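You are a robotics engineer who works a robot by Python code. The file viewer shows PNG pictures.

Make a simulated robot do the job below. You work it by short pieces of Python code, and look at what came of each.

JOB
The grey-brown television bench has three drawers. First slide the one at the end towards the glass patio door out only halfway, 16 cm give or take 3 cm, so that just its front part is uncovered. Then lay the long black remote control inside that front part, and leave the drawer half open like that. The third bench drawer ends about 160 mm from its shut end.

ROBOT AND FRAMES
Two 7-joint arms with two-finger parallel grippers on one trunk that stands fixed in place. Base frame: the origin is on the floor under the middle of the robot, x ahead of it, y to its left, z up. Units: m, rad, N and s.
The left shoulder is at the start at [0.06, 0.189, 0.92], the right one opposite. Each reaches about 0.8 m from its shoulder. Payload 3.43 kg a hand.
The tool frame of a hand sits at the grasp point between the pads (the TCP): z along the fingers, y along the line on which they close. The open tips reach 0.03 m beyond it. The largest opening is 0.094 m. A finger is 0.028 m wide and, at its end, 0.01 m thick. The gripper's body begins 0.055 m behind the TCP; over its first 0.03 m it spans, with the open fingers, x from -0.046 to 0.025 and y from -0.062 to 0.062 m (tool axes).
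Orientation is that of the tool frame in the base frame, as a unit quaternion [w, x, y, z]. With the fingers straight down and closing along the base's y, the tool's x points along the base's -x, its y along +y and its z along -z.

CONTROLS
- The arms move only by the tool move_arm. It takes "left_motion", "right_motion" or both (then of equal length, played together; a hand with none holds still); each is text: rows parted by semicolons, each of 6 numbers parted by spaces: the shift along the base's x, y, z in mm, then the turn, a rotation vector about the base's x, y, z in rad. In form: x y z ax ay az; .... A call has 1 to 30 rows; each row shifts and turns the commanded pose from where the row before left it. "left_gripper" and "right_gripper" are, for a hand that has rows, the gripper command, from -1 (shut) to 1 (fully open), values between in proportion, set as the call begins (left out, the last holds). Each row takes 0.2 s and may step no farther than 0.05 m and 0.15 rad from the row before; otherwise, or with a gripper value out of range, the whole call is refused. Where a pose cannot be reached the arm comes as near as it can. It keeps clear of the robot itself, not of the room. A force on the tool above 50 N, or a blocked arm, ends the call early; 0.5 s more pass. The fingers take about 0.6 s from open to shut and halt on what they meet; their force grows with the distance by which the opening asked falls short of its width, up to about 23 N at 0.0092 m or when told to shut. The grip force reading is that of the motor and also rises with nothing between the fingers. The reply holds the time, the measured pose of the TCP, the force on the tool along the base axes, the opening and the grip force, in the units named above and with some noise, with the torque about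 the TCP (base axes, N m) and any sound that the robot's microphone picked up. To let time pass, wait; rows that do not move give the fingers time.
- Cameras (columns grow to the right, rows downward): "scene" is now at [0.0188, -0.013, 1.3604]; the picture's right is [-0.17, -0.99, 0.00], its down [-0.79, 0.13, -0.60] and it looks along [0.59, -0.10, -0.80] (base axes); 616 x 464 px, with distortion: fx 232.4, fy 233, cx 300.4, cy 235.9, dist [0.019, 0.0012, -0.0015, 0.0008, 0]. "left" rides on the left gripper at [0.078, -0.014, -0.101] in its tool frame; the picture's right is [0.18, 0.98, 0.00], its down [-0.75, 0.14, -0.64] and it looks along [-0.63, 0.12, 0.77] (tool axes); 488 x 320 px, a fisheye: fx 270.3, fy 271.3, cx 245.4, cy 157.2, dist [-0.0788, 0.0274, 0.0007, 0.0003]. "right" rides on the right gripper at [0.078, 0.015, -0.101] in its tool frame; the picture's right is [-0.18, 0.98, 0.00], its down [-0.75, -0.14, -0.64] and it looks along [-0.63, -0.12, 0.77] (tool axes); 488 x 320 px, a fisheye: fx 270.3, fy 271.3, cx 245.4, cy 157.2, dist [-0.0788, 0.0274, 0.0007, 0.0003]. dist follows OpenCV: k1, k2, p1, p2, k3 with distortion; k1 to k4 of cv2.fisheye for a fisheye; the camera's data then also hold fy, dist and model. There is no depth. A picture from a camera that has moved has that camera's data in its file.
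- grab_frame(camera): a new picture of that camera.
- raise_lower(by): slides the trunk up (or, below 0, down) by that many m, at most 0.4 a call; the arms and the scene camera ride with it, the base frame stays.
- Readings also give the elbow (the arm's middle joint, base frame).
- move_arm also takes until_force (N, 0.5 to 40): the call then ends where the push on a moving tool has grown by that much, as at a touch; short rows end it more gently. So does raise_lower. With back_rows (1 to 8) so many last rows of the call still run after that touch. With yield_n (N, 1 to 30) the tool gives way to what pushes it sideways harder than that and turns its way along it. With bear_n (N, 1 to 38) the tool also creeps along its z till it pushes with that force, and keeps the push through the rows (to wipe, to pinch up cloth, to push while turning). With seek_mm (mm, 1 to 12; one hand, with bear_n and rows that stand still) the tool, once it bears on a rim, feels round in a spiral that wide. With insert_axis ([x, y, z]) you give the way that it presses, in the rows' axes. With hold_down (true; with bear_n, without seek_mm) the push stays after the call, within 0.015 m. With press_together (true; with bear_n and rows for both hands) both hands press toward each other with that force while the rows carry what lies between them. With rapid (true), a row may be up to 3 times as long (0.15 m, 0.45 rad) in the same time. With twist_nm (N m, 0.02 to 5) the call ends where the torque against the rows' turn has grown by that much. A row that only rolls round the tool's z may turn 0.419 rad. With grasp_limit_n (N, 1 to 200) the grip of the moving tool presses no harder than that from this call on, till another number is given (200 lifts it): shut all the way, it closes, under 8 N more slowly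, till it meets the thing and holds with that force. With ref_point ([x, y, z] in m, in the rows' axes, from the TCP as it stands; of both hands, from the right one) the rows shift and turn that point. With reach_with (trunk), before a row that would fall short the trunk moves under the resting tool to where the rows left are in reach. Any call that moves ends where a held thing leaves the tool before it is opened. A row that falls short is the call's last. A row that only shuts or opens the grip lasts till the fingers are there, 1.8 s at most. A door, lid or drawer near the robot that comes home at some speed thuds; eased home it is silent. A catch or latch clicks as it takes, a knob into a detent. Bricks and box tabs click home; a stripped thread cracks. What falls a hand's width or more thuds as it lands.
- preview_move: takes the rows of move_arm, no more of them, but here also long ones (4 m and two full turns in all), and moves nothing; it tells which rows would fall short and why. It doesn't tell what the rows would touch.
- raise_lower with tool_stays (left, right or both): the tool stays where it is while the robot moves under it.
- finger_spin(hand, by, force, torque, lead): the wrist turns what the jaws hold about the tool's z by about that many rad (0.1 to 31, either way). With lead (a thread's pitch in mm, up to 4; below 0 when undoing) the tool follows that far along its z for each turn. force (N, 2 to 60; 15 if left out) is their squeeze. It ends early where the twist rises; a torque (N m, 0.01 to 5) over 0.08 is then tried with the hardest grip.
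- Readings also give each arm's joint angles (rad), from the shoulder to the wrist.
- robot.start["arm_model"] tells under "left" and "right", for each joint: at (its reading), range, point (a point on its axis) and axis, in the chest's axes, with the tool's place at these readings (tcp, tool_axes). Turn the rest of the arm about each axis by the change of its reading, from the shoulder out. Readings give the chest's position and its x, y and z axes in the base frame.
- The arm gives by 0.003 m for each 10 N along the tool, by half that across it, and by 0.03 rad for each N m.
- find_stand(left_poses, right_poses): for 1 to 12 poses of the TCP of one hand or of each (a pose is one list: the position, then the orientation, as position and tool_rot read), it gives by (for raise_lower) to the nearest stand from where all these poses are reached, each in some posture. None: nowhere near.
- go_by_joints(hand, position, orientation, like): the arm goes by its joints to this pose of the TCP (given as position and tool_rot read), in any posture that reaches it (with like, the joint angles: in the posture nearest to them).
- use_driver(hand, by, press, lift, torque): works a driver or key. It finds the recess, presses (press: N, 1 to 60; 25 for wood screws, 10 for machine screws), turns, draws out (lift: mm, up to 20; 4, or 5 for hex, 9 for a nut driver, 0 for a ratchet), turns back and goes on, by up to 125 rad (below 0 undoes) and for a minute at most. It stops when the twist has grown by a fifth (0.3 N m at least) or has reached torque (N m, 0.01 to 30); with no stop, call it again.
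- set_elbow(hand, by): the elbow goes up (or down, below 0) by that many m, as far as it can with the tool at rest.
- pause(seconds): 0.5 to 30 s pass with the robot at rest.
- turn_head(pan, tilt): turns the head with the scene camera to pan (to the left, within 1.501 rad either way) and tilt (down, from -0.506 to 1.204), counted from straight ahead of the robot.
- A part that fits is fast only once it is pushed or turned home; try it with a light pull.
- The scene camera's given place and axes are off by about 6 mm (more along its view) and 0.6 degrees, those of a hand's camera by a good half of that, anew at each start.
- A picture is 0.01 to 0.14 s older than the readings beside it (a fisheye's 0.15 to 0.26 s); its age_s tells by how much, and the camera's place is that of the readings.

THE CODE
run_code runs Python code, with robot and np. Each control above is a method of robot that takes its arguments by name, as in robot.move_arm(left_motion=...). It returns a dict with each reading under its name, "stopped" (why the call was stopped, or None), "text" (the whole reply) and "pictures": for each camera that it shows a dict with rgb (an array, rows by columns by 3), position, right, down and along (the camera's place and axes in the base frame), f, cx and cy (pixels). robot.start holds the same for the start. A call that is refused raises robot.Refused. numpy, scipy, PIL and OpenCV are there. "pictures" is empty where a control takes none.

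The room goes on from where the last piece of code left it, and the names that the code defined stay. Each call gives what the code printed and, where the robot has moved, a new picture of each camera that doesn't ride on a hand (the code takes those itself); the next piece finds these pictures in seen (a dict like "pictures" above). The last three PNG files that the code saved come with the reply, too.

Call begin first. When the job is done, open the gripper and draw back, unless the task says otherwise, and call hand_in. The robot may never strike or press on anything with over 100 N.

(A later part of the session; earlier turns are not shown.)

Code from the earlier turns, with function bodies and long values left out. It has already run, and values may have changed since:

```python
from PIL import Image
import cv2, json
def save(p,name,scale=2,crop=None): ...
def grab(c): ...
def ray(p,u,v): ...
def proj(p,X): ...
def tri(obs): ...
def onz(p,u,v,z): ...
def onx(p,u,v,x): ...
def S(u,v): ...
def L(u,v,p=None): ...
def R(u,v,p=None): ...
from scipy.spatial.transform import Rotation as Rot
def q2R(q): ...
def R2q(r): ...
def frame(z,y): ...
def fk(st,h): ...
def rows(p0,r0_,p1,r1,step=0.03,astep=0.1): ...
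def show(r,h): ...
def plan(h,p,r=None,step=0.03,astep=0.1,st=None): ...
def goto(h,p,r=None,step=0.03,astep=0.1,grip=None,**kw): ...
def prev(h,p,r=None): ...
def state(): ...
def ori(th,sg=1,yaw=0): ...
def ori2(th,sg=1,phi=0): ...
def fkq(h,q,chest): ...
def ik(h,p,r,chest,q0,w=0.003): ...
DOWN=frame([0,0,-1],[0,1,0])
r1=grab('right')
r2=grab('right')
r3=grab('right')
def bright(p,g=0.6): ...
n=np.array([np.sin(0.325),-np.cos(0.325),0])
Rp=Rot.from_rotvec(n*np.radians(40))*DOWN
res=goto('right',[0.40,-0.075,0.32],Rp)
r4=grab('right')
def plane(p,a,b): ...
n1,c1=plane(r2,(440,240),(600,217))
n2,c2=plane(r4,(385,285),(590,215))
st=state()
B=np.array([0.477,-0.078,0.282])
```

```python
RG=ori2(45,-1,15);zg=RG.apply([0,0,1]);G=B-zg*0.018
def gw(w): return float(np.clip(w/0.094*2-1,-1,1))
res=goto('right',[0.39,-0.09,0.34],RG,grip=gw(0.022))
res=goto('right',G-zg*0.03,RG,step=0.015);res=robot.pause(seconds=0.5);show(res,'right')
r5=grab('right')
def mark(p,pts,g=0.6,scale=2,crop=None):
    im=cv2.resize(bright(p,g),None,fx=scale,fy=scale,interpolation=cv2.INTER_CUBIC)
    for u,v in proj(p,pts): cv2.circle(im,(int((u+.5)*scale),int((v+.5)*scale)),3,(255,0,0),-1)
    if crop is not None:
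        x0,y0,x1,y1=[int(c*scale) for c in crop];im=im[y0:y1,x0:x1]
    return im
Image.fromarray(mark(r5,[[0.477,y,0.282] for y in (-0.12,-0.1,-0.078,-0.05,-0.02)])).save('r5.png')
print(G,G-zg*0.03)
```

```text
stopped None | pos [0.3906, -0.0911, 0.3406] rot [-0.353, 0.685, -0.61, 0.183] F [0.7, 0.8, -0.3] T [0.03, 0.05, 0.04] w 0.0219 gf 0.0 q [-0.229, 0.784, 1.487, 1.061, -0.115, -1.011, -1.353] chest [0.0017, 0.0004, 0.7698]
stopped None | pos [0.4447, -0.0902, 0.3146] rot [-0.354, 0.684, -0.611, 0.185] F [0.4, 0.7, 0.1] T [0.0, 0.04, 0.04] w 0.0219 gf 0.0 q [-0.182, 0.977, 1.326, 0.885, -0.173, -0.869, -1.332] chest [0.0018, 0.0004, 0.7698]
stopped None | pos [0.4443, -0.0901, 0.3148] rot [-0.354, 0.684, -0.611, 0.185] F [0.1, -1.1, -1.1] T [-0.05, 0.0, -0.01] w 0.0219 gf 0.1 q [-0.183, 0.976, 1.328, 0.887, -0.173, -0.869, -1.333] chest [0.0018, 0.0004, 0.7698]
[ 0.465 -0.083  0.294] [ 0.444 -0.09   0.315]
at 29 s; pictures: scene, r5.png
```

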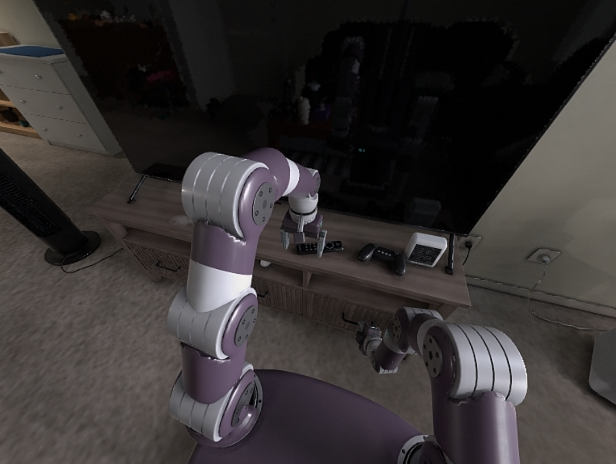

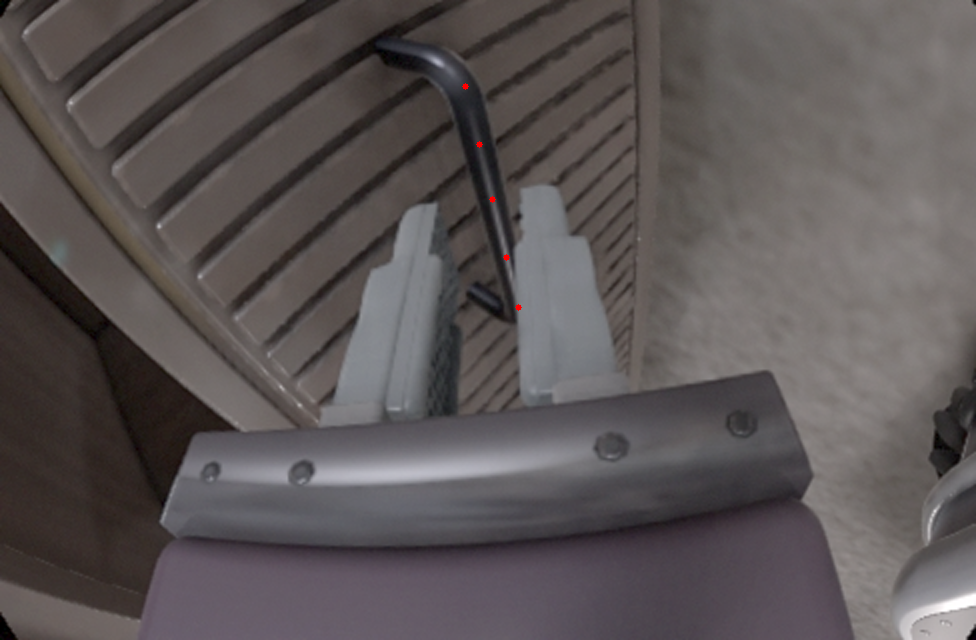

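```python
res=goto('right',G,RG,step=0.005,until_force=4)
r6=grab('right')
Image.fromarray(mark(r6,[[0.477,y,0.282] for y in (-0.12,-0.1,-0.078,-0.05,-0.02)])).save('r6.png')
```

```text
stopped None | pos [0.4652, -0.0842, 0.2945] rot [-0.354, 0.681, -0.614, 0.182] F [-0.7, -0.3, 1.1] T [-0.02, -0.01, -0.04] w 0.0219 gf 0.1 q [-0.194, 1.103, 1.237, 0.789, -0.171, -0.812, -1.309] chest [0.0018, 0.0004, 0.7698]
at 31 s; pictures: scene, r6.png
```

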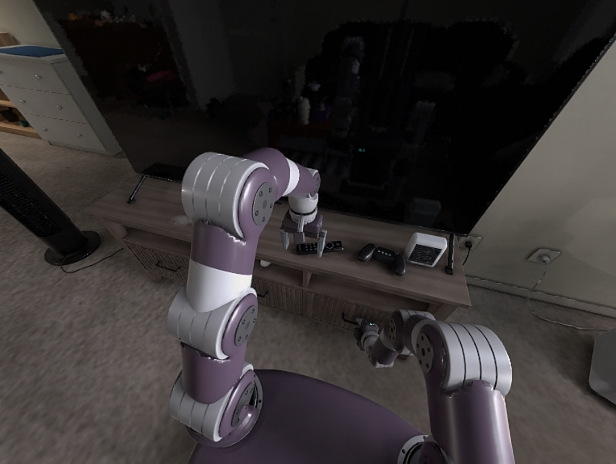

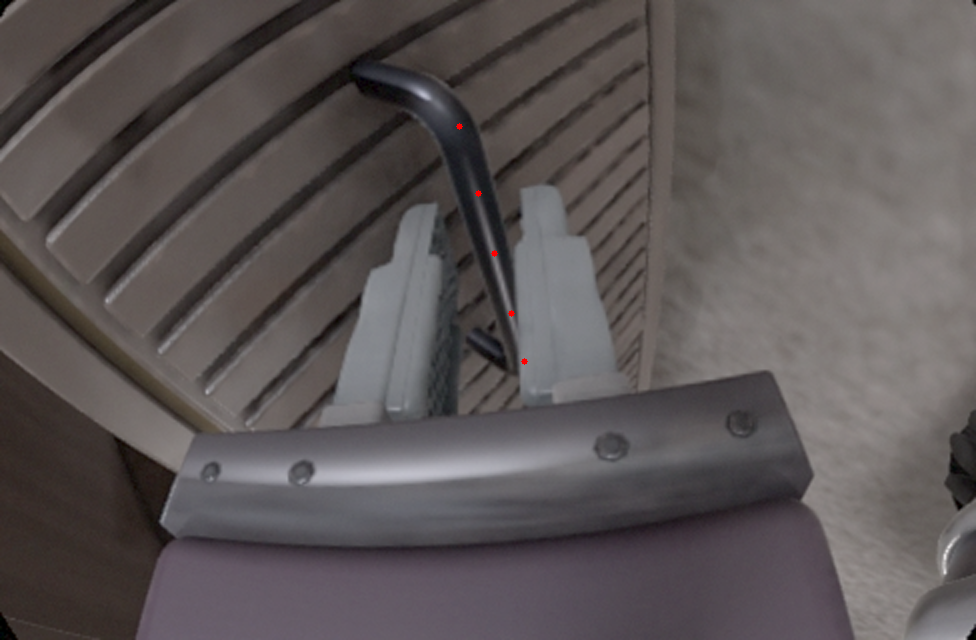

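```python
res=robot.move_arm(right_motion='; '.join(['0 0 0 0 0 0']*4),right_gripper=-1);show(res,'right')
g0=np.array(res['right_position'])
r7=grab('right');save(bright(r7),'r7.png')
if 0.003<res['right_gripper_width']<0.015:
    res=robot.move_arm(right_motion='; '.join(['-5 0 0 0 0 0']*6),until_force=25);show(res,'right');print(res['text'])
    r8=grab('right');save(bright(r8),'r8.png')
```

```text
stopped None | pos [0.4641, -0.0827, 0.294] rot [-0.351, 0.684, -0.613, 0.181] F [-1.9, 0.1, 0.7] T [-0.06, 0.08, 0.47] w 0.0096 gf 22.2 q [-0.194, 1.101, 1.236, 0.792, -0.173, -0.799, -1.314] chest [0.0018, 0.0004, 0.7698]
stopped None | pos [0.4374, -0.0834, 0.2936] rot [-0.35, 0.684, -0.612, 0.184] F [3.7, -0.8, 0.2] T [-0.28, -0.02, 0.34] w 0.0096 gf 22.8 q [-0.218, 1.07, 1.3, 0.833, -0.134, -0.874, -1.333] chest [0.0021, 0.0005, 0.7698]
t: 34.0
left_position: [0.4582, 0.1593, 0.7172]
left_tool_rot: [-0.001, -0.001, 1.0, 0.0]
left_ft_force: [0.3, 0.1, 0.3]
left_ft_torque: [0.02, -0.03, 0.02]
left_gripper_width: 0.0941
left_gripper_force: 0.1
left_joint angles: [-0.077, 0.424, -0.051, 1.805, 0.0, 0.962, 0.077]
left_elbow: [0.2165, 0.1761, 1.0504]
right_position: [0.4374, -0.0834, 0.2936]
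right_tool_rot: [-0.35, 0.684, -0.612, 0.184]
right_ft_force: [3.7, -0.8, 0.2]
right_ft_torque: [-0.28, -0.02, 0.34]
right_gripper_width: 0.0096
right_gripper_force: 22.8
right_joint angles: [-0.218, 1.07, 1.3, 0.833, -0.134, -0.874, -1.333]
right_elbow: [0.2793, -0.1402, 0.7099]
right joints allow a turn about the tool's z of: [4.189, -1.571]
trunk travel left (down, up): [-0.342, 0.648]
chest position: [0.0021, 0.0005, 0.7698]
chest axes: [[1.0, 0.0001, -0.0021], [-0.0001, 1.0, -0.0002], [0.0021, 0.0002, 1.0]]
head pan, tilt: [0.3, 0.798]
at 34 s; pictures: scene, r7.png, r8.png
```

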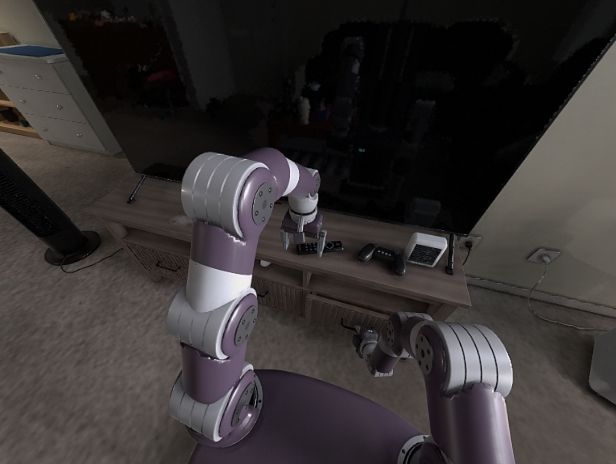

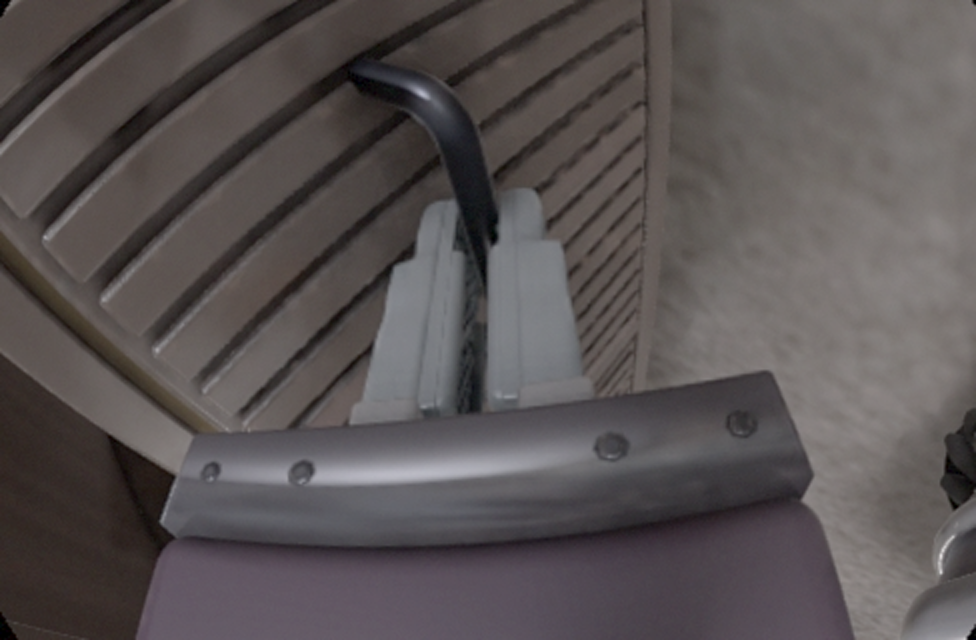

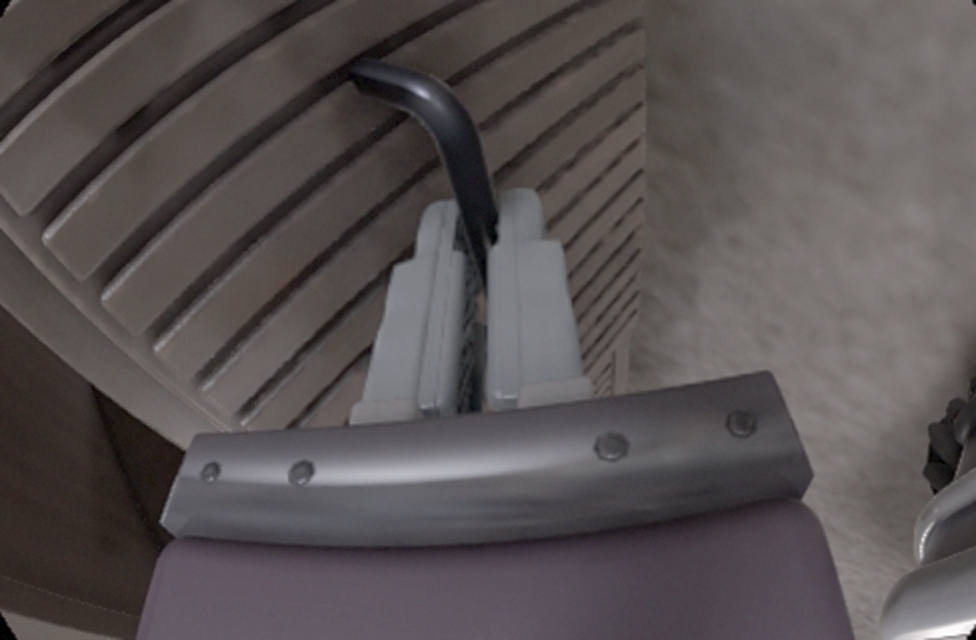

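```python
res=robot.move_arm(right_motion='; '.join(['-10 0 0 0 0 0']*7),until_force=15);show(res,'right')
if not res['stopped'] and np.linalg.norm(res['right_ft_force'])<15:
    rem=(res['right_position'][0]-(g0[0]-0.162))*1000
    res=robot.move_arm(right_motion='; '.join(['%.2f 0 0 0 0 0'%(-rem/8)]*8),until_force=15);show(res,'right')
res=robot.pause(seconds=0.7);show(res,'right');print('travel',g0-np.array(res['right_position']))
r9=grab('right');save(bright(r9),'r9.png')
```

```text
stopped None | pos [0.3667, -0.0847, 0.2937] rot [-0.351, 0.685, -0.611, 0.185] F [4.6, -1.0, -0.6] T [-0.38, -0.04, 0.18] w 0.0096 gf 22.8 q [-0.304, 1.023, 1.447, 0.918, -0.047, -1.061, -1.337] chest [0.002, 0.0004, 0.7698]
stopped None | pos [0.3031, -0.084, 0.2935] rot [-0.351, 0.684, -0.613, 0.184] F [4.3, -5.6, -0.7] T [-0.34, -0.06, 0.22] w 0.0096 gf 23.0 q [-0.48, 1.052, 1.489, 1.037, 0.096, -1.248, -1.271] chest [0.0014, -0.0014, 0.7677]
stopped None | pos [0.3031, -0.084, 0.2935] rot [-0.351, 0.684, -0.613, 0.184] F [3.8, -4.6, 0.1] T [-0.56, -0.09, 0.03] w 0.0096 gf 23.1 q [-0.48, 1.052, 1.489, 1.038, 0.096, -1.248, -1.271] chest [0.0014, -0.0014, 0.7677]
travel [0.161 0.001 0.001]
at 41 s; pictures: scene, r9.png
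```

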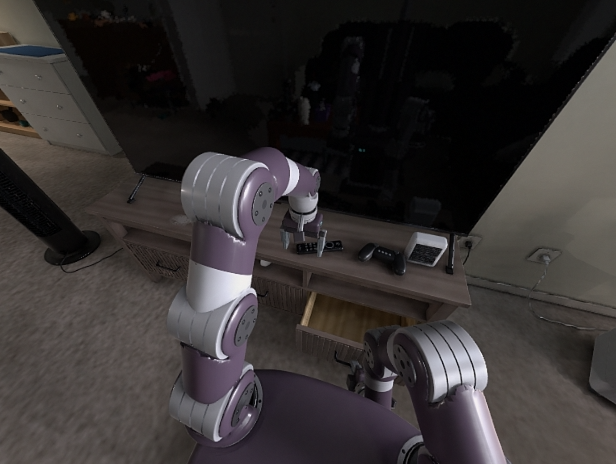

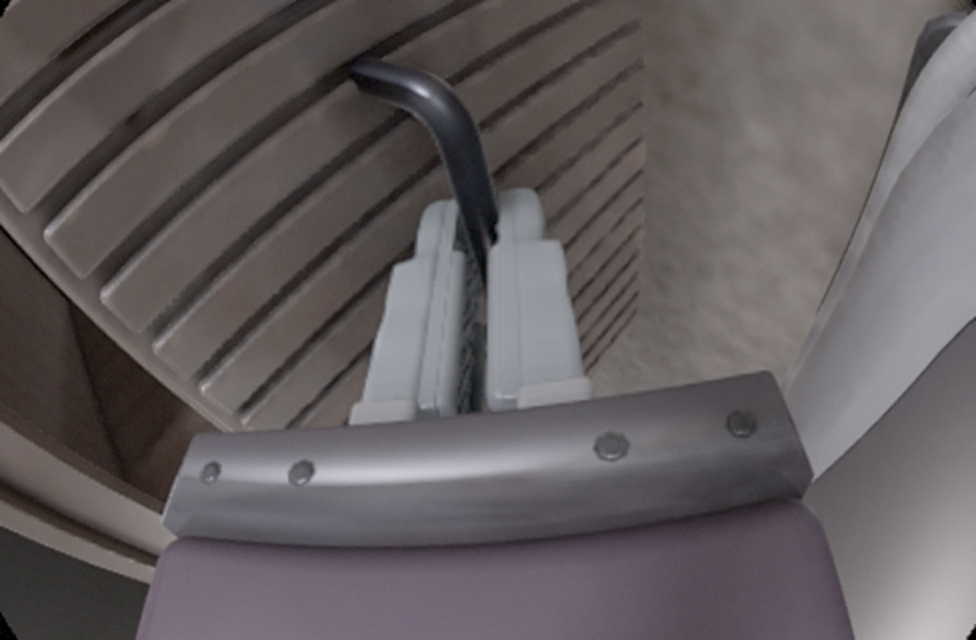

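```python
res=robot.move_arm(right_motion='; '.join(['0 0 0 0 0 0']*4),right_gripper=gw(0.022));show(res,'right')
p=np.array(res['right_position'])
w1=p-zg*0.025; w2=w1+[0,-0.02,0.06]; w3=w2+[0.01,-0.04,0.10]
rw=rows(p,RG,w1,RG,0.008)+rows(w1,RG,w2,RG,0.02)+rows(w2,RG,w3,RG,0.02)
print(robot.preview_move(right_motion='; '.join(rw))['text'])
r10=grab('right');save(bright(r10),'r10.png')
```

```text
stopped None | pos [0.3035, -0.0839, 0.2938] rot [-0.348, 0.686, -0.612, 0.185] F [-0.1, 0.3, 0.3] T [-0.01, -0.01, 0.0] w 0.0218 gf 0.1 q [-0.476, 1.049, 1.487, 1.042, 0.093, -1.243, -1.274] chest [0.0013, -0.0013, 0.7677]
right hand would fall short: row 10, 11, 12, 13, 14 (row 10: the arm would meet the robot's body; short by 0.018 m and 0.0 rad; the last pose is in reach with the trunk moved by 0.15 m; with reach_with the robot looks for a place from which the rows are in reach)
at 43 s; pictures: scene, r10.png
```

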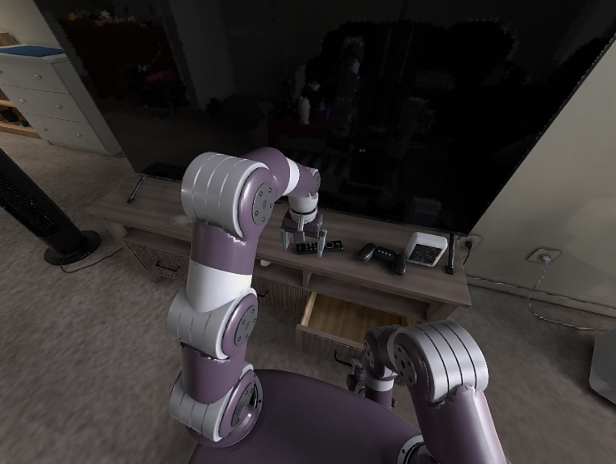

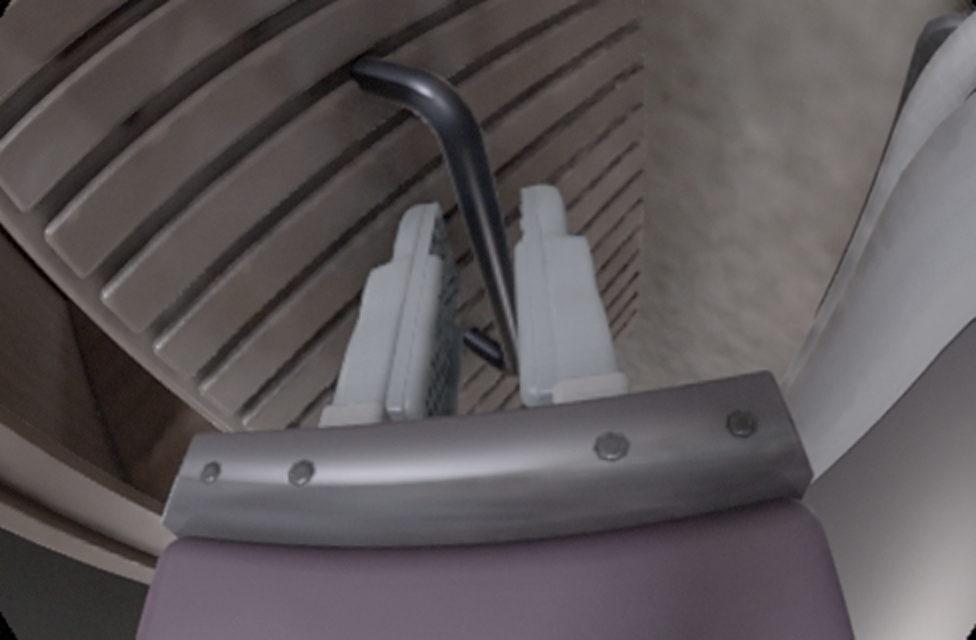

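```python
res=goto('right',w1,RG,step=0.006,until_force=5)
if not res['stopped']:
    res=goto('right',w1+[0,-0.01,0.025],RG,step=0.008,until_force=5)
if not res['stopped']:
    res=robot.raise_lower(by=0.15,until_force=6);show(res,'right');show(res,'left')
robot.turn_head(pan=0.0,tilt=1.0)
s1=grab('scene');save(bright(s1,0.8),'s1.png',4,(170,170,420,360))
```

```text
stopped None | pos [0.2834, -0.0899, 0.3109] rot [-0.359, 0.681, -0.614, 0.176] F [-0.4, -0.3, -0.8] T [0.0, -0.01, 0.01] w 0.0218 gf 0.1 q [-0.482, 1.009, 1.515, 1.14, 0.079, -1.346, -1.239] chest [0.0012, -0.0012, 0.7676]
stopped None | pos [0.2862, -0.1002, 0.3363] rot [-0.354, 0.683, -0.613, 0.184] F [-1.1, 0.0, 0.1] T [0.04, -0.02, 0.0] w 0.0218 gf 0.1 q [-0.394, 0.937, 1.452, 1.333, 0.024, -1.401, -1.3] chest [0.0012, -0.0014, 0.7675]
stopped None | pos [0.2866, -0.1003, 0.4872] rot [-0.354, 0.682, -0.613, 0.183] F [0.6, 0.0, -0.1] T [-0.02, 0.0, 0.0] w 0.0218 gf 0.1 q [-0.393, 0.93, 1.452, 1.339, 0.023, -1.403, -1.3] chest [0.0018, -0.0003, 0.9156]
stopped None | pos [0.4574, 0.158, 0.8663] rot [-0.001, -0.001, 1.0, 0.0] F [-0.3, 0.5, -0.7] T [-0.02, 0.01, 0.0] w 0.0941 gf 0.1 q [-0.077, 0.436, -0.082, 1.817, 0.0, 0.972, 0.077] chest [0.0018, -0.0003, 0.9156]
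at 58 s; pictures: scene, s1.png
```

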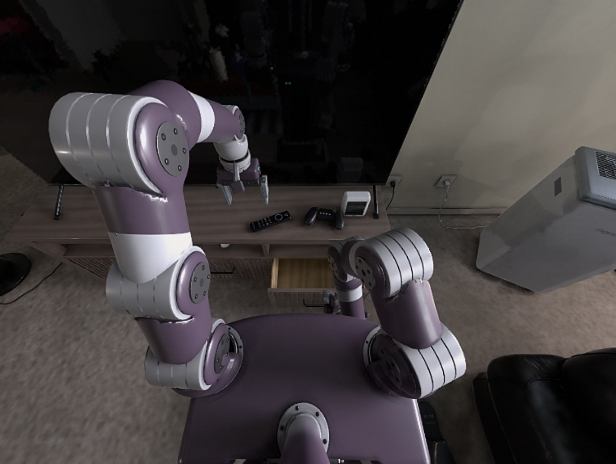

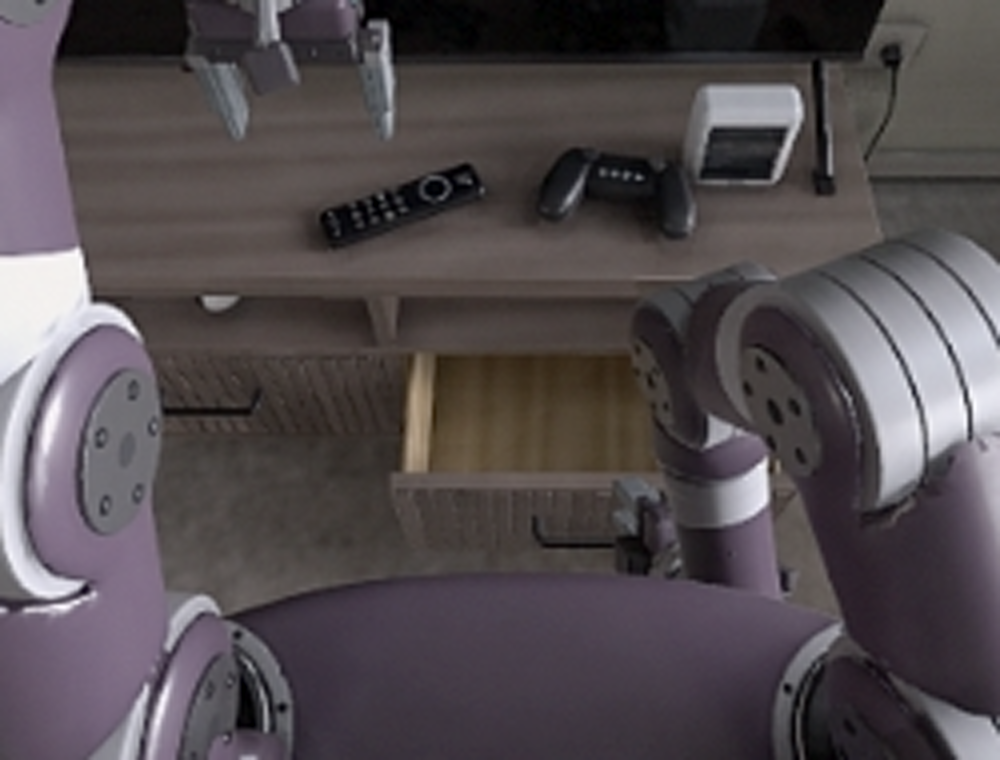

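```python
Rv=ori2(72,-1,-5)
prev('right',[0.40,-0.14,0.50],Rv)
res=goto('right',[0.40,-0.14,0.50],Rv,grip=1);robot.pause(seconds=0.5)
v1=grab('right');save(bright(v1),'v1.png')
print(fk(res,'right'))
```

```text
every row is in reach
stopped None | pos [0.3986, -0.1413, 0.4992] rot [0.08, -0.693, 0.703, -0.142] F [-0.7, -0.1, 0.6] T [-0.01, 0.0, -0.01] w 0.0938 gf 0.0 q [-0.237, 0.798, 0.941, 1.47, 0.44, -0.387, -1.754] chest [0.0023, -0.0003, 0.9156]
[[ 0.061 -0.189  0.816]
 [ 0.061 -0.189  0.916]
 [ 0.171 -0.162  1.027]
 [ 0.318 -0.127  0.966]
 [ 0.346 -0.12   0.877]
 [ 0.334 -0.123  0.694]
 [ 0.355 -0.13   0.628]
 [ 0.397 -0.142  0.5  ]]
at 61 s; pictures: scene, v1.png
```

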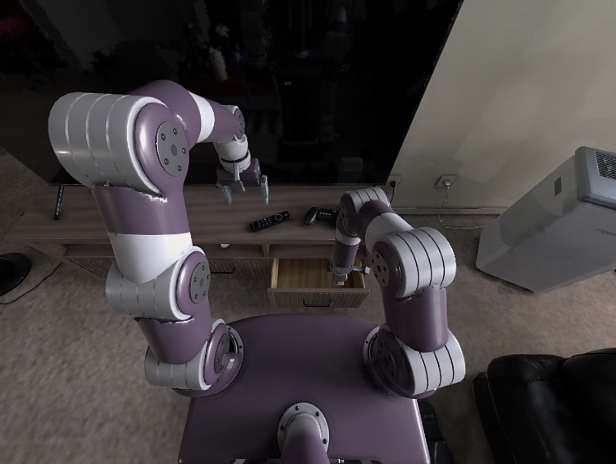

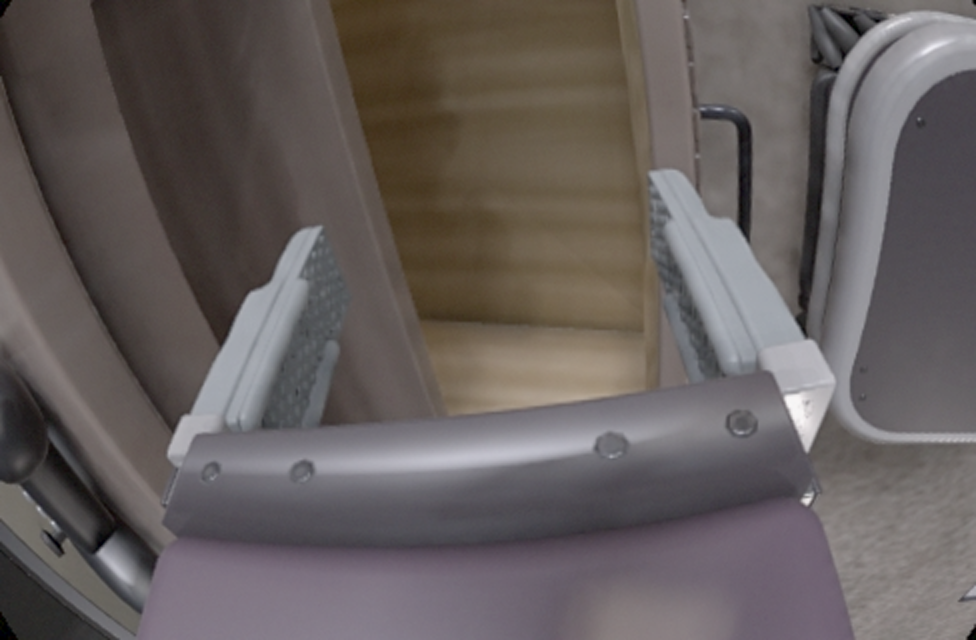

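```python
Rv2=ori2(80,-1,-5)
prev('right',[0.415,0.0,0.46],Rv2)
res=goto('right',[0.415,0.0,0.46],Rv2);robot.pause(seconds=0.5)
v2=grab('right');save(bright(v2),'v2.png')
l1=grab('left');save(bright(l1),'l1.png')
print(fk(res,'right'))
```

```text
every row is in reach
stopped None | pos [0.4154, 0.0006, 0.4598] rot [0.028, -0.701, 0.706, -0.092] F [0.8, 0.4, -0.5] T [0.0, -0.02, -0.02] w 0.0938 gf 0.0 q [-0.576, 1.442, -0.033, 1.63, 1.616, -0.168, -2.613] chest [0.0022, 0.0001, 0.9156]
[[ 0.061 -0.189  0.816]
 [ 0.061 -0.189  0.916]
 [ 0.193 -0.103  0.936]
 [ 0.329 -0.015  0.928]
 [ 0.365  0.009  0.845]
 [ 0.381  0.019  0.662]
 [ 0.393  0.013  0.593]
 [ 0.416  0.001  0.461]]
at 64 s; pictures: scene, v2.png, l1.png
```

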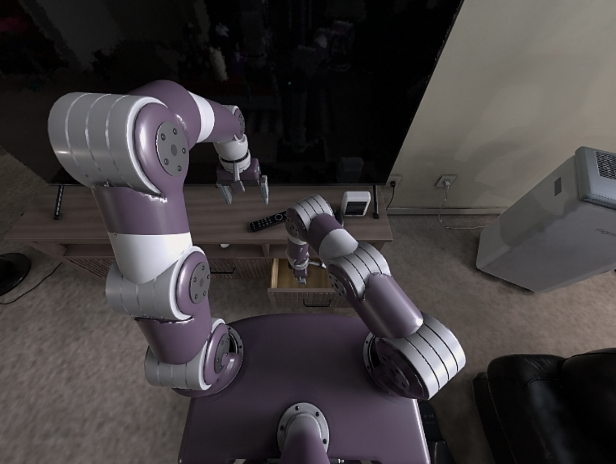

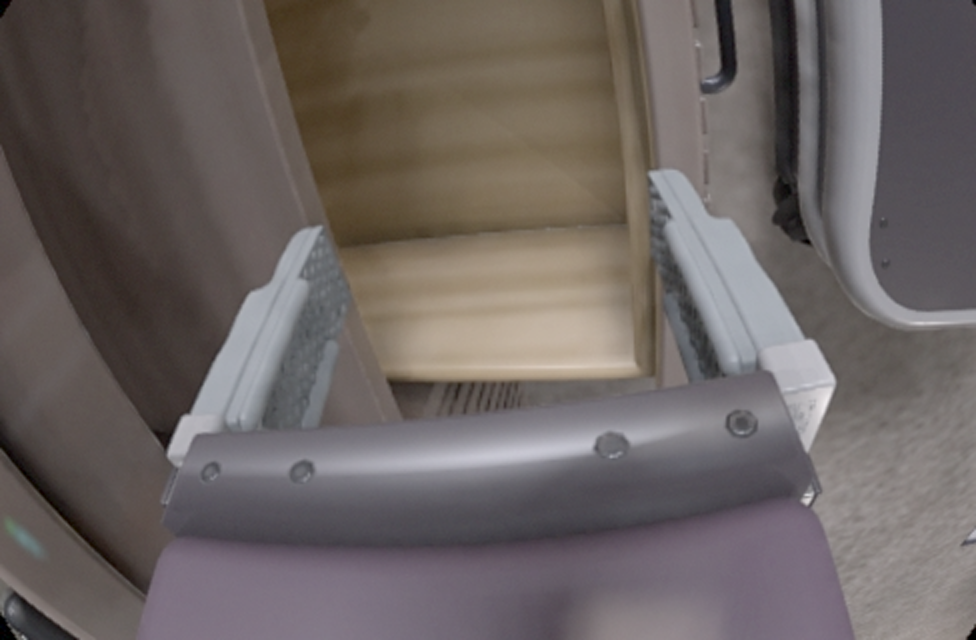

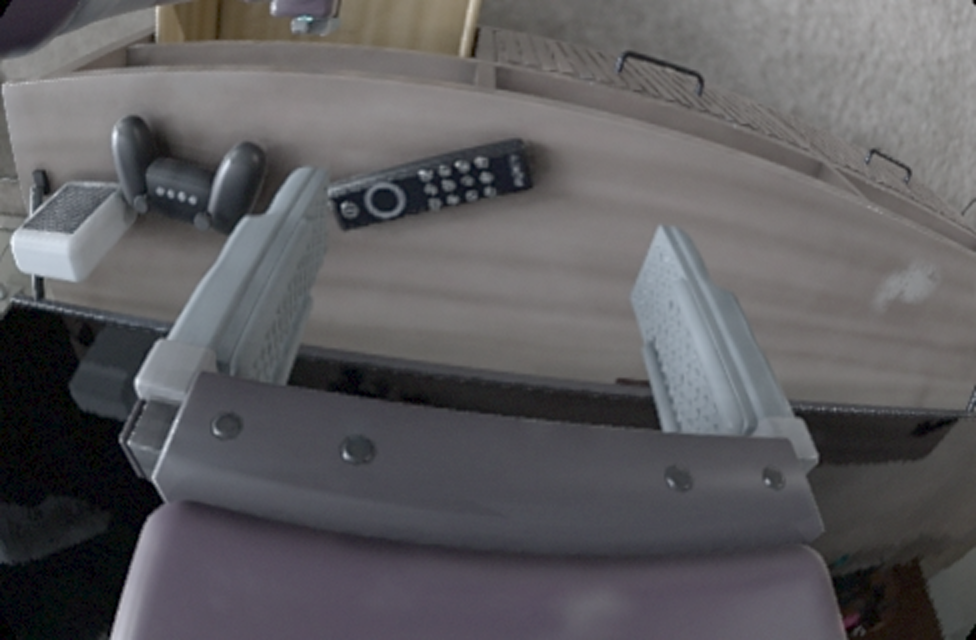

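```python
def S1(u,v): return (s1,170+(u+.5)/4-.5,170+(v+.5)/4-.5)
print('floor corner',tri([R(642,331,v1),R(626,225,v2)]))
for y in (0,):
    # floor/side line (along x): intersect planes
    n1,c1=plane(v1,(425,320),(640,331));n2,c2=plane(v2,(345,246),(624,225))
    for x in (0.4,0.48): print('floor line y,z',np.linalg.solve(np.array([n1[[1,2]],n2[[1,2]]]),[c1-n1[0]*x,c2-n2[0]*x]))
print('side top inner corner', tri([R(636,362,v2),S1(428,471)]))
print('box front inner top', [onz(*R(u,v,v2),0.345) for u,v in ((618,0),(631,120),(640,250))])
print('front inner top', [onz(*R(u,v,v2),0.373) for u,v in ((637,0),(650,120))],[onz(*R(u,v,v1),0.373) for u,v in ((637,0),(652,150))])
print('front outer top', [onz(*R(u,v,v2),0.373) for u,v in ((690,0),(701,120))])
print('shelf edge', [onz(*R(u,v,v2),0.38) for u,v in ((263,0),(320,220),(400,415))],[onz(*R(u,v,v1),0.38) for u,v in ((330,0),(385,210),(444,412))])
print('shelf edge top', [onz(*R(u,v,v2),0.395) for u,v in ((240,0),(305,220))])
print('handle',onz(*R(746,160,v1),0.282),onz(*R(725,30,v2),0.282))
print('top edge',[onz(*L(u,v,l1),0.565) for u,v in ((100,75),(300,75),(480,89),(700,140))])
```

```text
floor corner (array([0.392, 0.119, 0.183]), [0.0108, 0.0108])
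floor line y,z [0.145 0.142]
floor line y,z [0.142 0.145]
side top inner corner (array([0.38 , 0.107, 0.363]), [0.0023, 0.0023])
box front inner top [array([ 0.376, -0.058,  0.345]), array([ 0.377, -0.006,  0.345]), array([0.377, 0.057, 0.345])]
front inner top [array([ 0.37 , -0.059,  0.373]), array([ 0.371, -0.013,  0.373])] [array([ 0.368, -0.199,  0.373]), array([ 0.369, -0.133,  0.373])]
front outer top [array([ 0.351, -0.058,  0.373]), array([ 0.351, -0.013,  0.373])]
shelf edge [array([ 0.506, -0.09 ,  0.38 ]), array([0.51 , 0.011, 0.38 ]), array([0.507, 0.129, 0.38 ])] [array([ 0.505, -0.225,  0.38 ]), array([ 0.505, -0.11 ,  0.38 ]), array([0.509, 0.037, 0.38 ])]
shelf edge top [array([ 0.506, -0.092,  0.395]), array([0.507, 0.003, 0.395])]
handle [ 0.318 -0.097  0.282] [ 0.318 -0.038  0.282]
top edge [array([ 0.498, -0.199,  0.565]), array([0.499, 0.013, 0.565]), array([0.494, 0.157, 0.565]), array([0.494, 0.343, 0.565])]
at 64 s; pictures: none, as the robot has not moved
```

```python
res=goto('right',[0.39,-0.14,0.52],Rv)
Rpark=ori2(72,-1,15)
prev('right',[0.38,-0.30,0.64],Rpark)
res=goto('right',[0.38,-0.30,0.64],Rpark)
print(fk(res,'right'))
n1,c1=plane(l1,(330,350),(600,380))
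o,d1=ray(*S1(150,62));_,d2=ray(*S1(700,62));n2=np.cross(d1,d2);n2/=np.linalg.norm(n2);c2=n2@o
print('TV bottom edge x,z',np.linalg.solve(np.array([n1[[0,2]],n2[[0,2]]]),[c1-n1[1]*0.15,c2-n2[1]*0.15]))
ax=np.array([-0.41,0.912,0]);RL=frame([0,0,-1],[0.912,0.41,0]);print(RL.apply([1,0,0]))
prev('left',[0.56,0.125,0.70],RL)
```

```text
stopped None | pos [0.3875, -0.1401, 0.5195] rot [0.081, -0.697, 0.699, -0.14] F [1.7, 0.4, -0.5] T [0.0, 0.0, 0.01] w 0.0938 gf 0.1 q [-0.248, 0.763, 0.841, 1.648, 0.389, -0.428, -1.696] chest [0.0009, 0.001, 0.913]
every row is in reach
stopped None | pos [0.3807, -0.3033, 0.6398] rot [-0.199, 0.705, -0.681, 0.017] F [1.6, -0.8, -0.3] T [0.03, 0.0, -0.02] w 0.0938 gf 0.0 q [0.571, 0.695, 0.276, 2.094, -1.47, -0.387, -0.693] chest [0.0005, -0.0009, 0.9133]
[[ 0.059 -0.19   0.814]
 [ 0.059 -0.19   0.914]
 [ 0.145 -0.245  1.036]
 [ 0.271 -0.326  1.096]
 [ 0.306 -0.348  1.013]
 [ 0.318 -0.356  0.829]
 [ 0.339 -0.338  0.765]
 [ 0.378 -0.303  0.641]]
TV bottom edge x,z [1.269 0.09 ]
[-0.41   0.912  0.   ]
every row is in reach
at 69 s; pictures: scene
```

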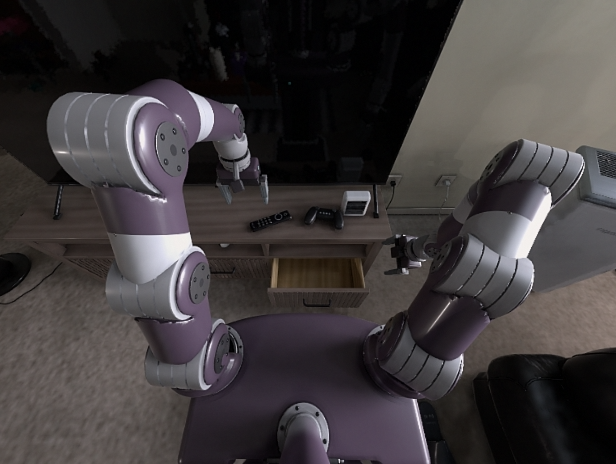

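```python
tv,e=tri([S1(868,60),L(14,298,l1)]);print('TV corner',tv,e,'foot tip',tri([S1(824,185),L(40,175,l1),R(374,295)]))
print([onz(*S1(400,62),z) for z in (0.58,0.62,0.66)])
res=goto('left',[0.53,0.14,0.72],RL);robot.pause(seconds=0.5)
l2=grab('left');save(bright(l2,0.7),'l2.png');print(fk(res,'left'))
```

```text
TV corner [ 0.74  -0.367  0.627] [0.0012, 0.0012] foot tip (array([ 0.604, -0.307,  0.576]), [0.0071, 0.0013, 0.0059])
[array([0.782, 0.142, 0.58 ]), array([0.743, 0.135, 0.62 ]), array([0.703, 0.128, 0.66 ])]
stopped None | pos [0.5304, 0.1402, 0.7215] rot [0.0, 0.544, 0.839, -0.003] F [-0.2, -0.3, 0.0] T [0.01, 0.02, -0.02] w 0.0941 gf 0.0 q [-0.099, 0.838, 0.009, 1.532, 0.007, 0.763, -1.054] chest [0.0008, -0.0009, 0.9133]
[[0.059 0.188 0.814]
 [0.06  0.188 0.914]
 [0.177 0.176 1.02 ]
 [0.318 0.162 1.099]
 [0.403 0.154 1.06 ]
 [0.529 0.141 0.927]
 [0.529 0.141 0.857]
 [0.529 0.14  0.722]]
at 74 s; pictures: scene, l2.png
```

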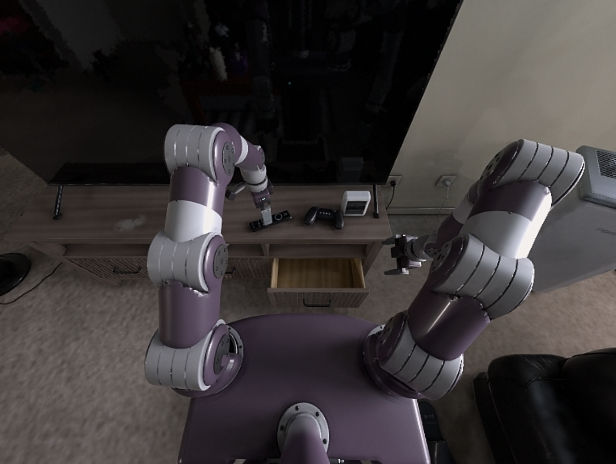

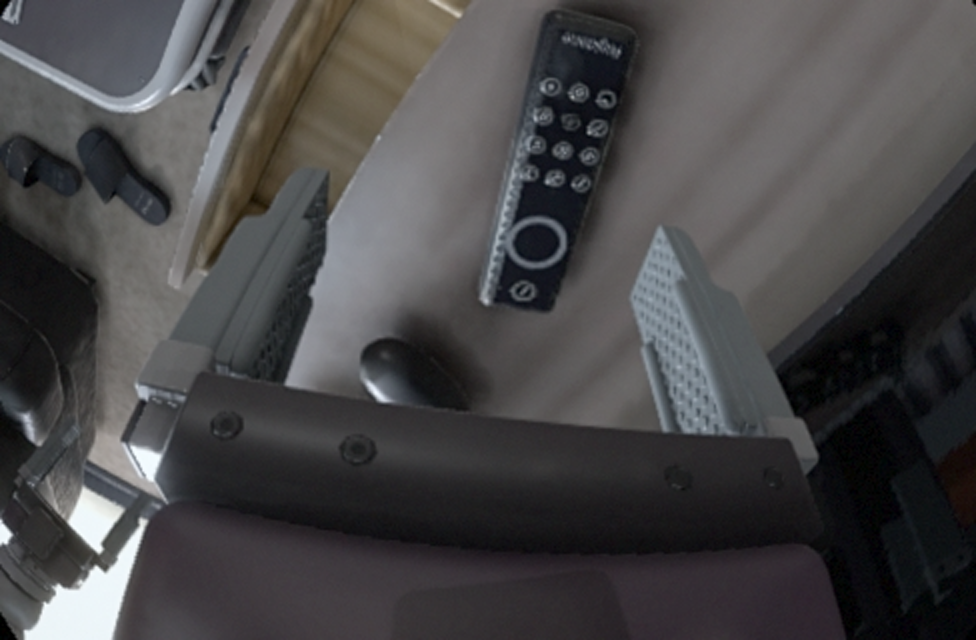

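```python
res=goto('left',[0.565,0.15,0.655],RL);robot.pause(seconds=0.5)
l3=grab('left');save(bright(l3,0.7),'l3.png')
print('ring',tri([L(536,242,l2),L(385,200,l1),R(809,235)]))
print('power',tri([L(523,291,l2),L(350,210,l1),R(783,250)]))
```

```text
stopped None | pos [0.5653, 0.1496, 0.6518] rot [-0.002, 0.543, 0.84, 0.003] F [0.6, 0.0, 0.2] T [0.0, 0.03, 0.01] w 0.0941 gf 0.0 q [-0.079, 1.07, 0.01, 1.316, -0.007, 0.744, -1.066] chest [0.001, -0.0008, 0.9133]
ring (array([0.591, 0.098, 0.587]), [0.0019, 0.0011, 0.0009])
power (array([0.604, 0.07 , 0.589]), [0.0016, 0.0012, 0.0004])
at 76 s; pictures: scene, l3.png
```

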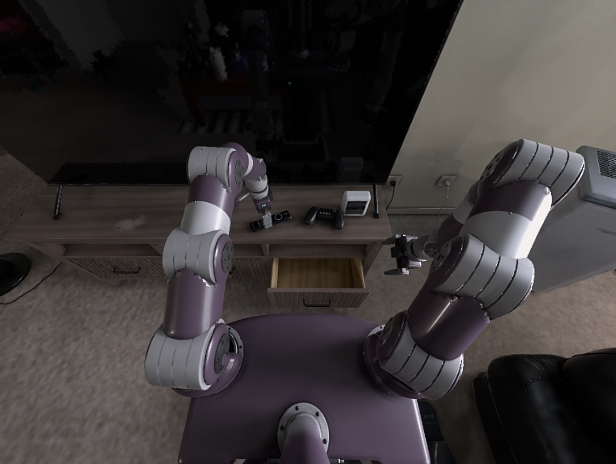

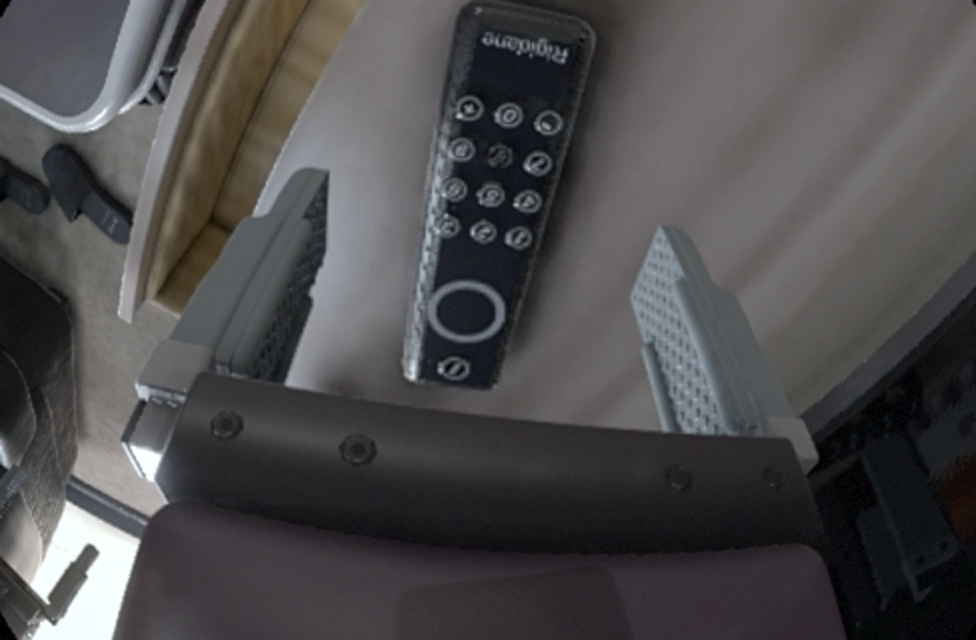

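```python
print('ring',tri([L(536,242,l2),L(385,200,l1),L(466,311,l3)]))
print('power',tri([L(523,291,l2),L(350,210,l1),L(454,368,l3)]))
print('zero',tri([L(579,93,l2),L(508,115,l3),L(485,176,l1)]))
cs=np.array([onz(*L(u,v,l3),0.581) for u,v in ((460,2),(598,22),(497,391),(402,380))]);print(cs,cs.mean(0))
cs2=np.array([onz(*L(u,v,l2),0.581) for u,v in ((546,8),(640,29),(555,313),(480,303))]);print(cs2,cs2.mean(0))
for c in (cs,cs2):
    a=(c[0]+c[1]-c[2]-c[3])/2;print('len',np.linalg.norm(a),a/np.linalg.norm(a),'w',np.linalg.norm(c[0]-c[1]),np.linalg.norm(c[2]-c[3]))
```

```text
ring (array([0.592, 0.097, 0.585]), [0.0012, 0.0018, 0.0006])
power (array([0.604, 0.069, 0.587]), [0.001, 0.0017, 0.0007])
zero (array([0.557, 0.174, 0.586]), [0.0008, 0.0006, 0.0014])
[[0.523 0.197 0.581]
 [0.562 0.217 0.581]
 [0.631 0.062 0.581]
 [0.591 0.043 0.581]] [0.577 0.13  0.581]
[[0.521 0.198 0.581]
 [0.56  0.217 0.581]
 [0.631 0.064 0.581]
 [0.591 0.045 0.581]] [0.576 0.131 0.581]
len 0.16849679522174893 [-0.407  0.913  0.   ] w 0.043743342350579424 0.04499688878133685
len 0.1679838459495436 [-0.416  0.909  0.   ] w 0.04338029506584762 0.04414997168742018
at 76 s; pictures: none, as the robot has not moved
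```

```python
C=np.array([0.5765,0.130])
res=goto('left',[*C,0.625],RL,step=0.015,grip=gw(0.072));res=robot.pause(seconds=0.5);show(res,'left')
l4=grab('left');save(bright(l4,0.7),'l4.png')
res=goto('left',[*C,0.605],RL,step=0.005,until_force=3)
if not res['stopped']:
    res=robot.move_arm(left_motion='; '.join(['0 0 -1.2 0 0 0']*14),until_force=2.5);show(res,'left')
l5=grab('left');save(bright(l5,0.7),'l5.png')
```

```text
stopped None | pos [0.5768, 0.1313, 0.6259] rot [-0.001, 0.543, 0.84, -0.002] F [0.2, 0.0, -0.1] T [-0.02, -0.01, -0.01] w 0.072 gf 0.0 q [-0.11, 1.182, -0.003, 1.196, 0.002, 0.768, -1.042] chest [0.0025, -0.001, 0.913]
stopped None | pos [0.5767, 0.1314, 0.6261] rot [0.0, 0.543, 0.84, -0.001] F [-0.5, 0.8, 0.5] T [0.03, 0.04, 0.0] w 0.072 gf 0.1 q [-0.108, 1.18, -0.003, 1.199, 0.003, 0.764, -1.042] chest [0.0024, -0.001, 0.913]
stopped None | pos [0.5767, 0.1298, 0.6057] rot [-0.001, 0.543, 0.84, -0.002] F [-0.2, 0.3, -0.3] T [-0.03, -0.02, 0.01] w 0.072 gf 0.0 q [-0.113, 1.225, 0.005, 1.168, 0.003, 0.744, -1.037] chest [0.0025, -0.001, 0.913]
stopped stopped in row 7 (left hand): the force on the tool changed by as much as was asked; the commanded pose now lies on the row's line, as far along as the tool got | pos [0.5775, 0.1286, 0.5996] rot [0.0, 0.543, 0.84, 0.0] F [0.2, 0.3, 1.9] T [0.05, -0.03, 0.04] w 0.072 gf 0.0 q [-0.115, 1.237, 0.007, 1.159, 0.002, 0.735, -1.033] chest [0.0023, -0.001, 0.913]
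at 81 s; pictures: scene, l4.png, l5.png
```

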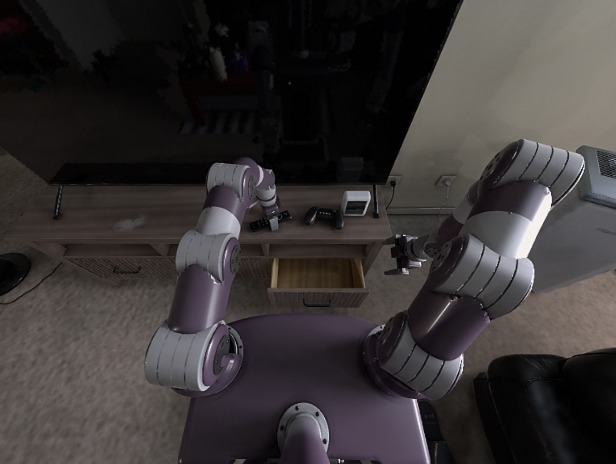

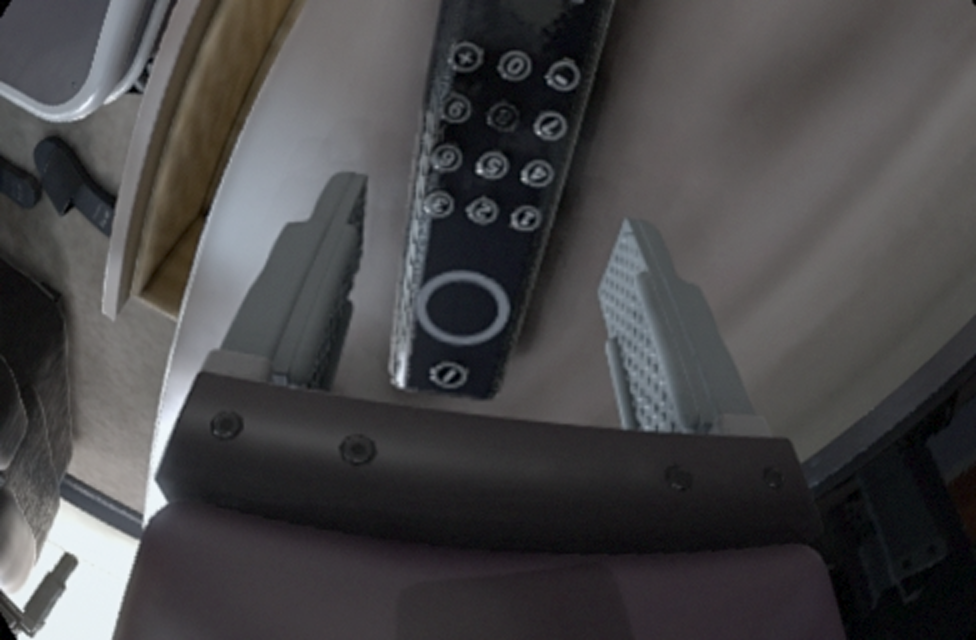

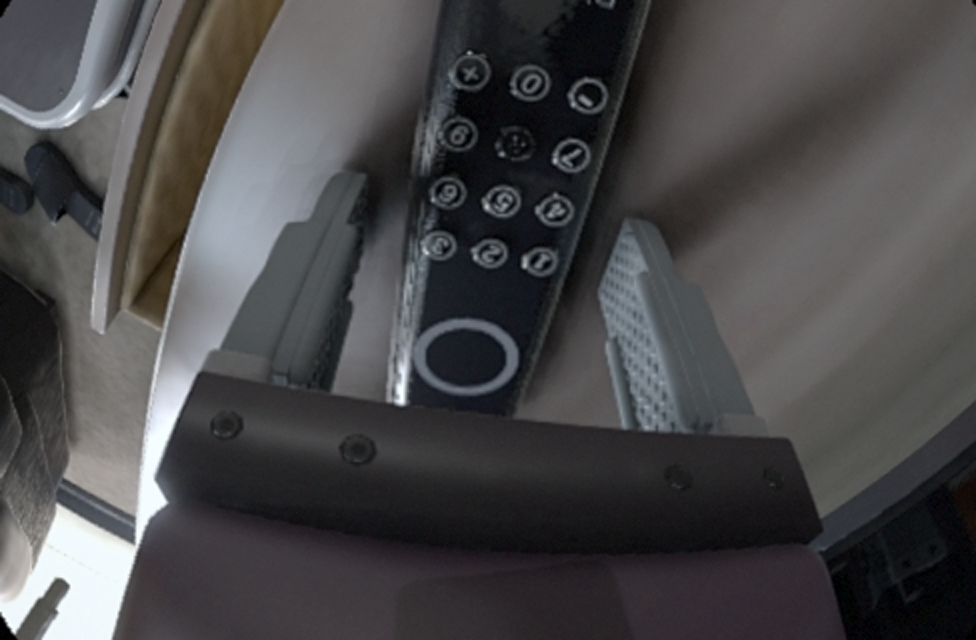

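```python
res=robot.pause(seconds=0.8);print(res['left_mean force'])
res=robot.move_arm(left_motion='0 0 2 0 0 0; 0 0 0 0 0 0');show(res,'left')
res=robot.move_arm(left_motion='; '.join(['0 0 0 0 0 0']*3),left_gripper=gw(0.052));
res=robot.move_arm(left_motion='; '.join(['0 0 0 0 0 0']*6),left_gripper=-1,grasp_limit_n=18);show(res,'left')
zgrasp=res['left_position'][2]
l6=grab('left');save(bright(l6,0.7),'l6.png')
if 0.036<res['left_gripper_width']<0.05:
    res=robot.move_arm(left_motion='0 0 4 0 0 0; 0 0 8 0 0 0; 0 0 12 0 0 0; 0 0 12 0 0 0; 0 0 10 0 0 0');show(res,'left')
    res=robot.pause(seconds=1.5);print(res['left_mean force'])
    l7=grab('left');save(bright(l7,0.7),'l7.png')
```

```text
[-0.05, 0.62, 1.53]
stopped None | pos [0.5775, 0.128, 0.6016] rot [0.0, 0.543, 0.84, -0.001] F [-0.6, -0.4, 0.4] T [-0.01, 0.02, 0.0] w 0.072 gf 0.0 q [-0.115, 1.232, 0.009, 1.164, 0.003, 0.737, -1.035] chest [0.0024, -0.001, 0.9129]
stopped None | pos [0.5775, 0.1284, 0.6019] rot [0.002, 0.543, 0.84, 0.0] F [0.6, 0.3, 0.2] T [-0.04, -0.02, -0.01] w 0.0456 gf 18.8 q [-0.115, 1.227, 0.01, 1.169, 0.002, 0.73, -1.035] chest [0.0024, -0.001, 0.913]
stopped None | pos [0.5775, 0.1295, 0.6485] rot [0.003, 0.543, 0.84, 0.001] F [-0.2, 0.8, -1.8] T [-0.04, 0.01, -0.03] w 0.0456 gf 19.3 q [-0.115, 1.121, 0.002, 1.229, 0.0, 0.787, -1.033] chest [0.0024, -0.001, 0.913]
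[0.07, 0.14, -1.22]
at 88 s; pictures: scene, l6.png, l7.png
```

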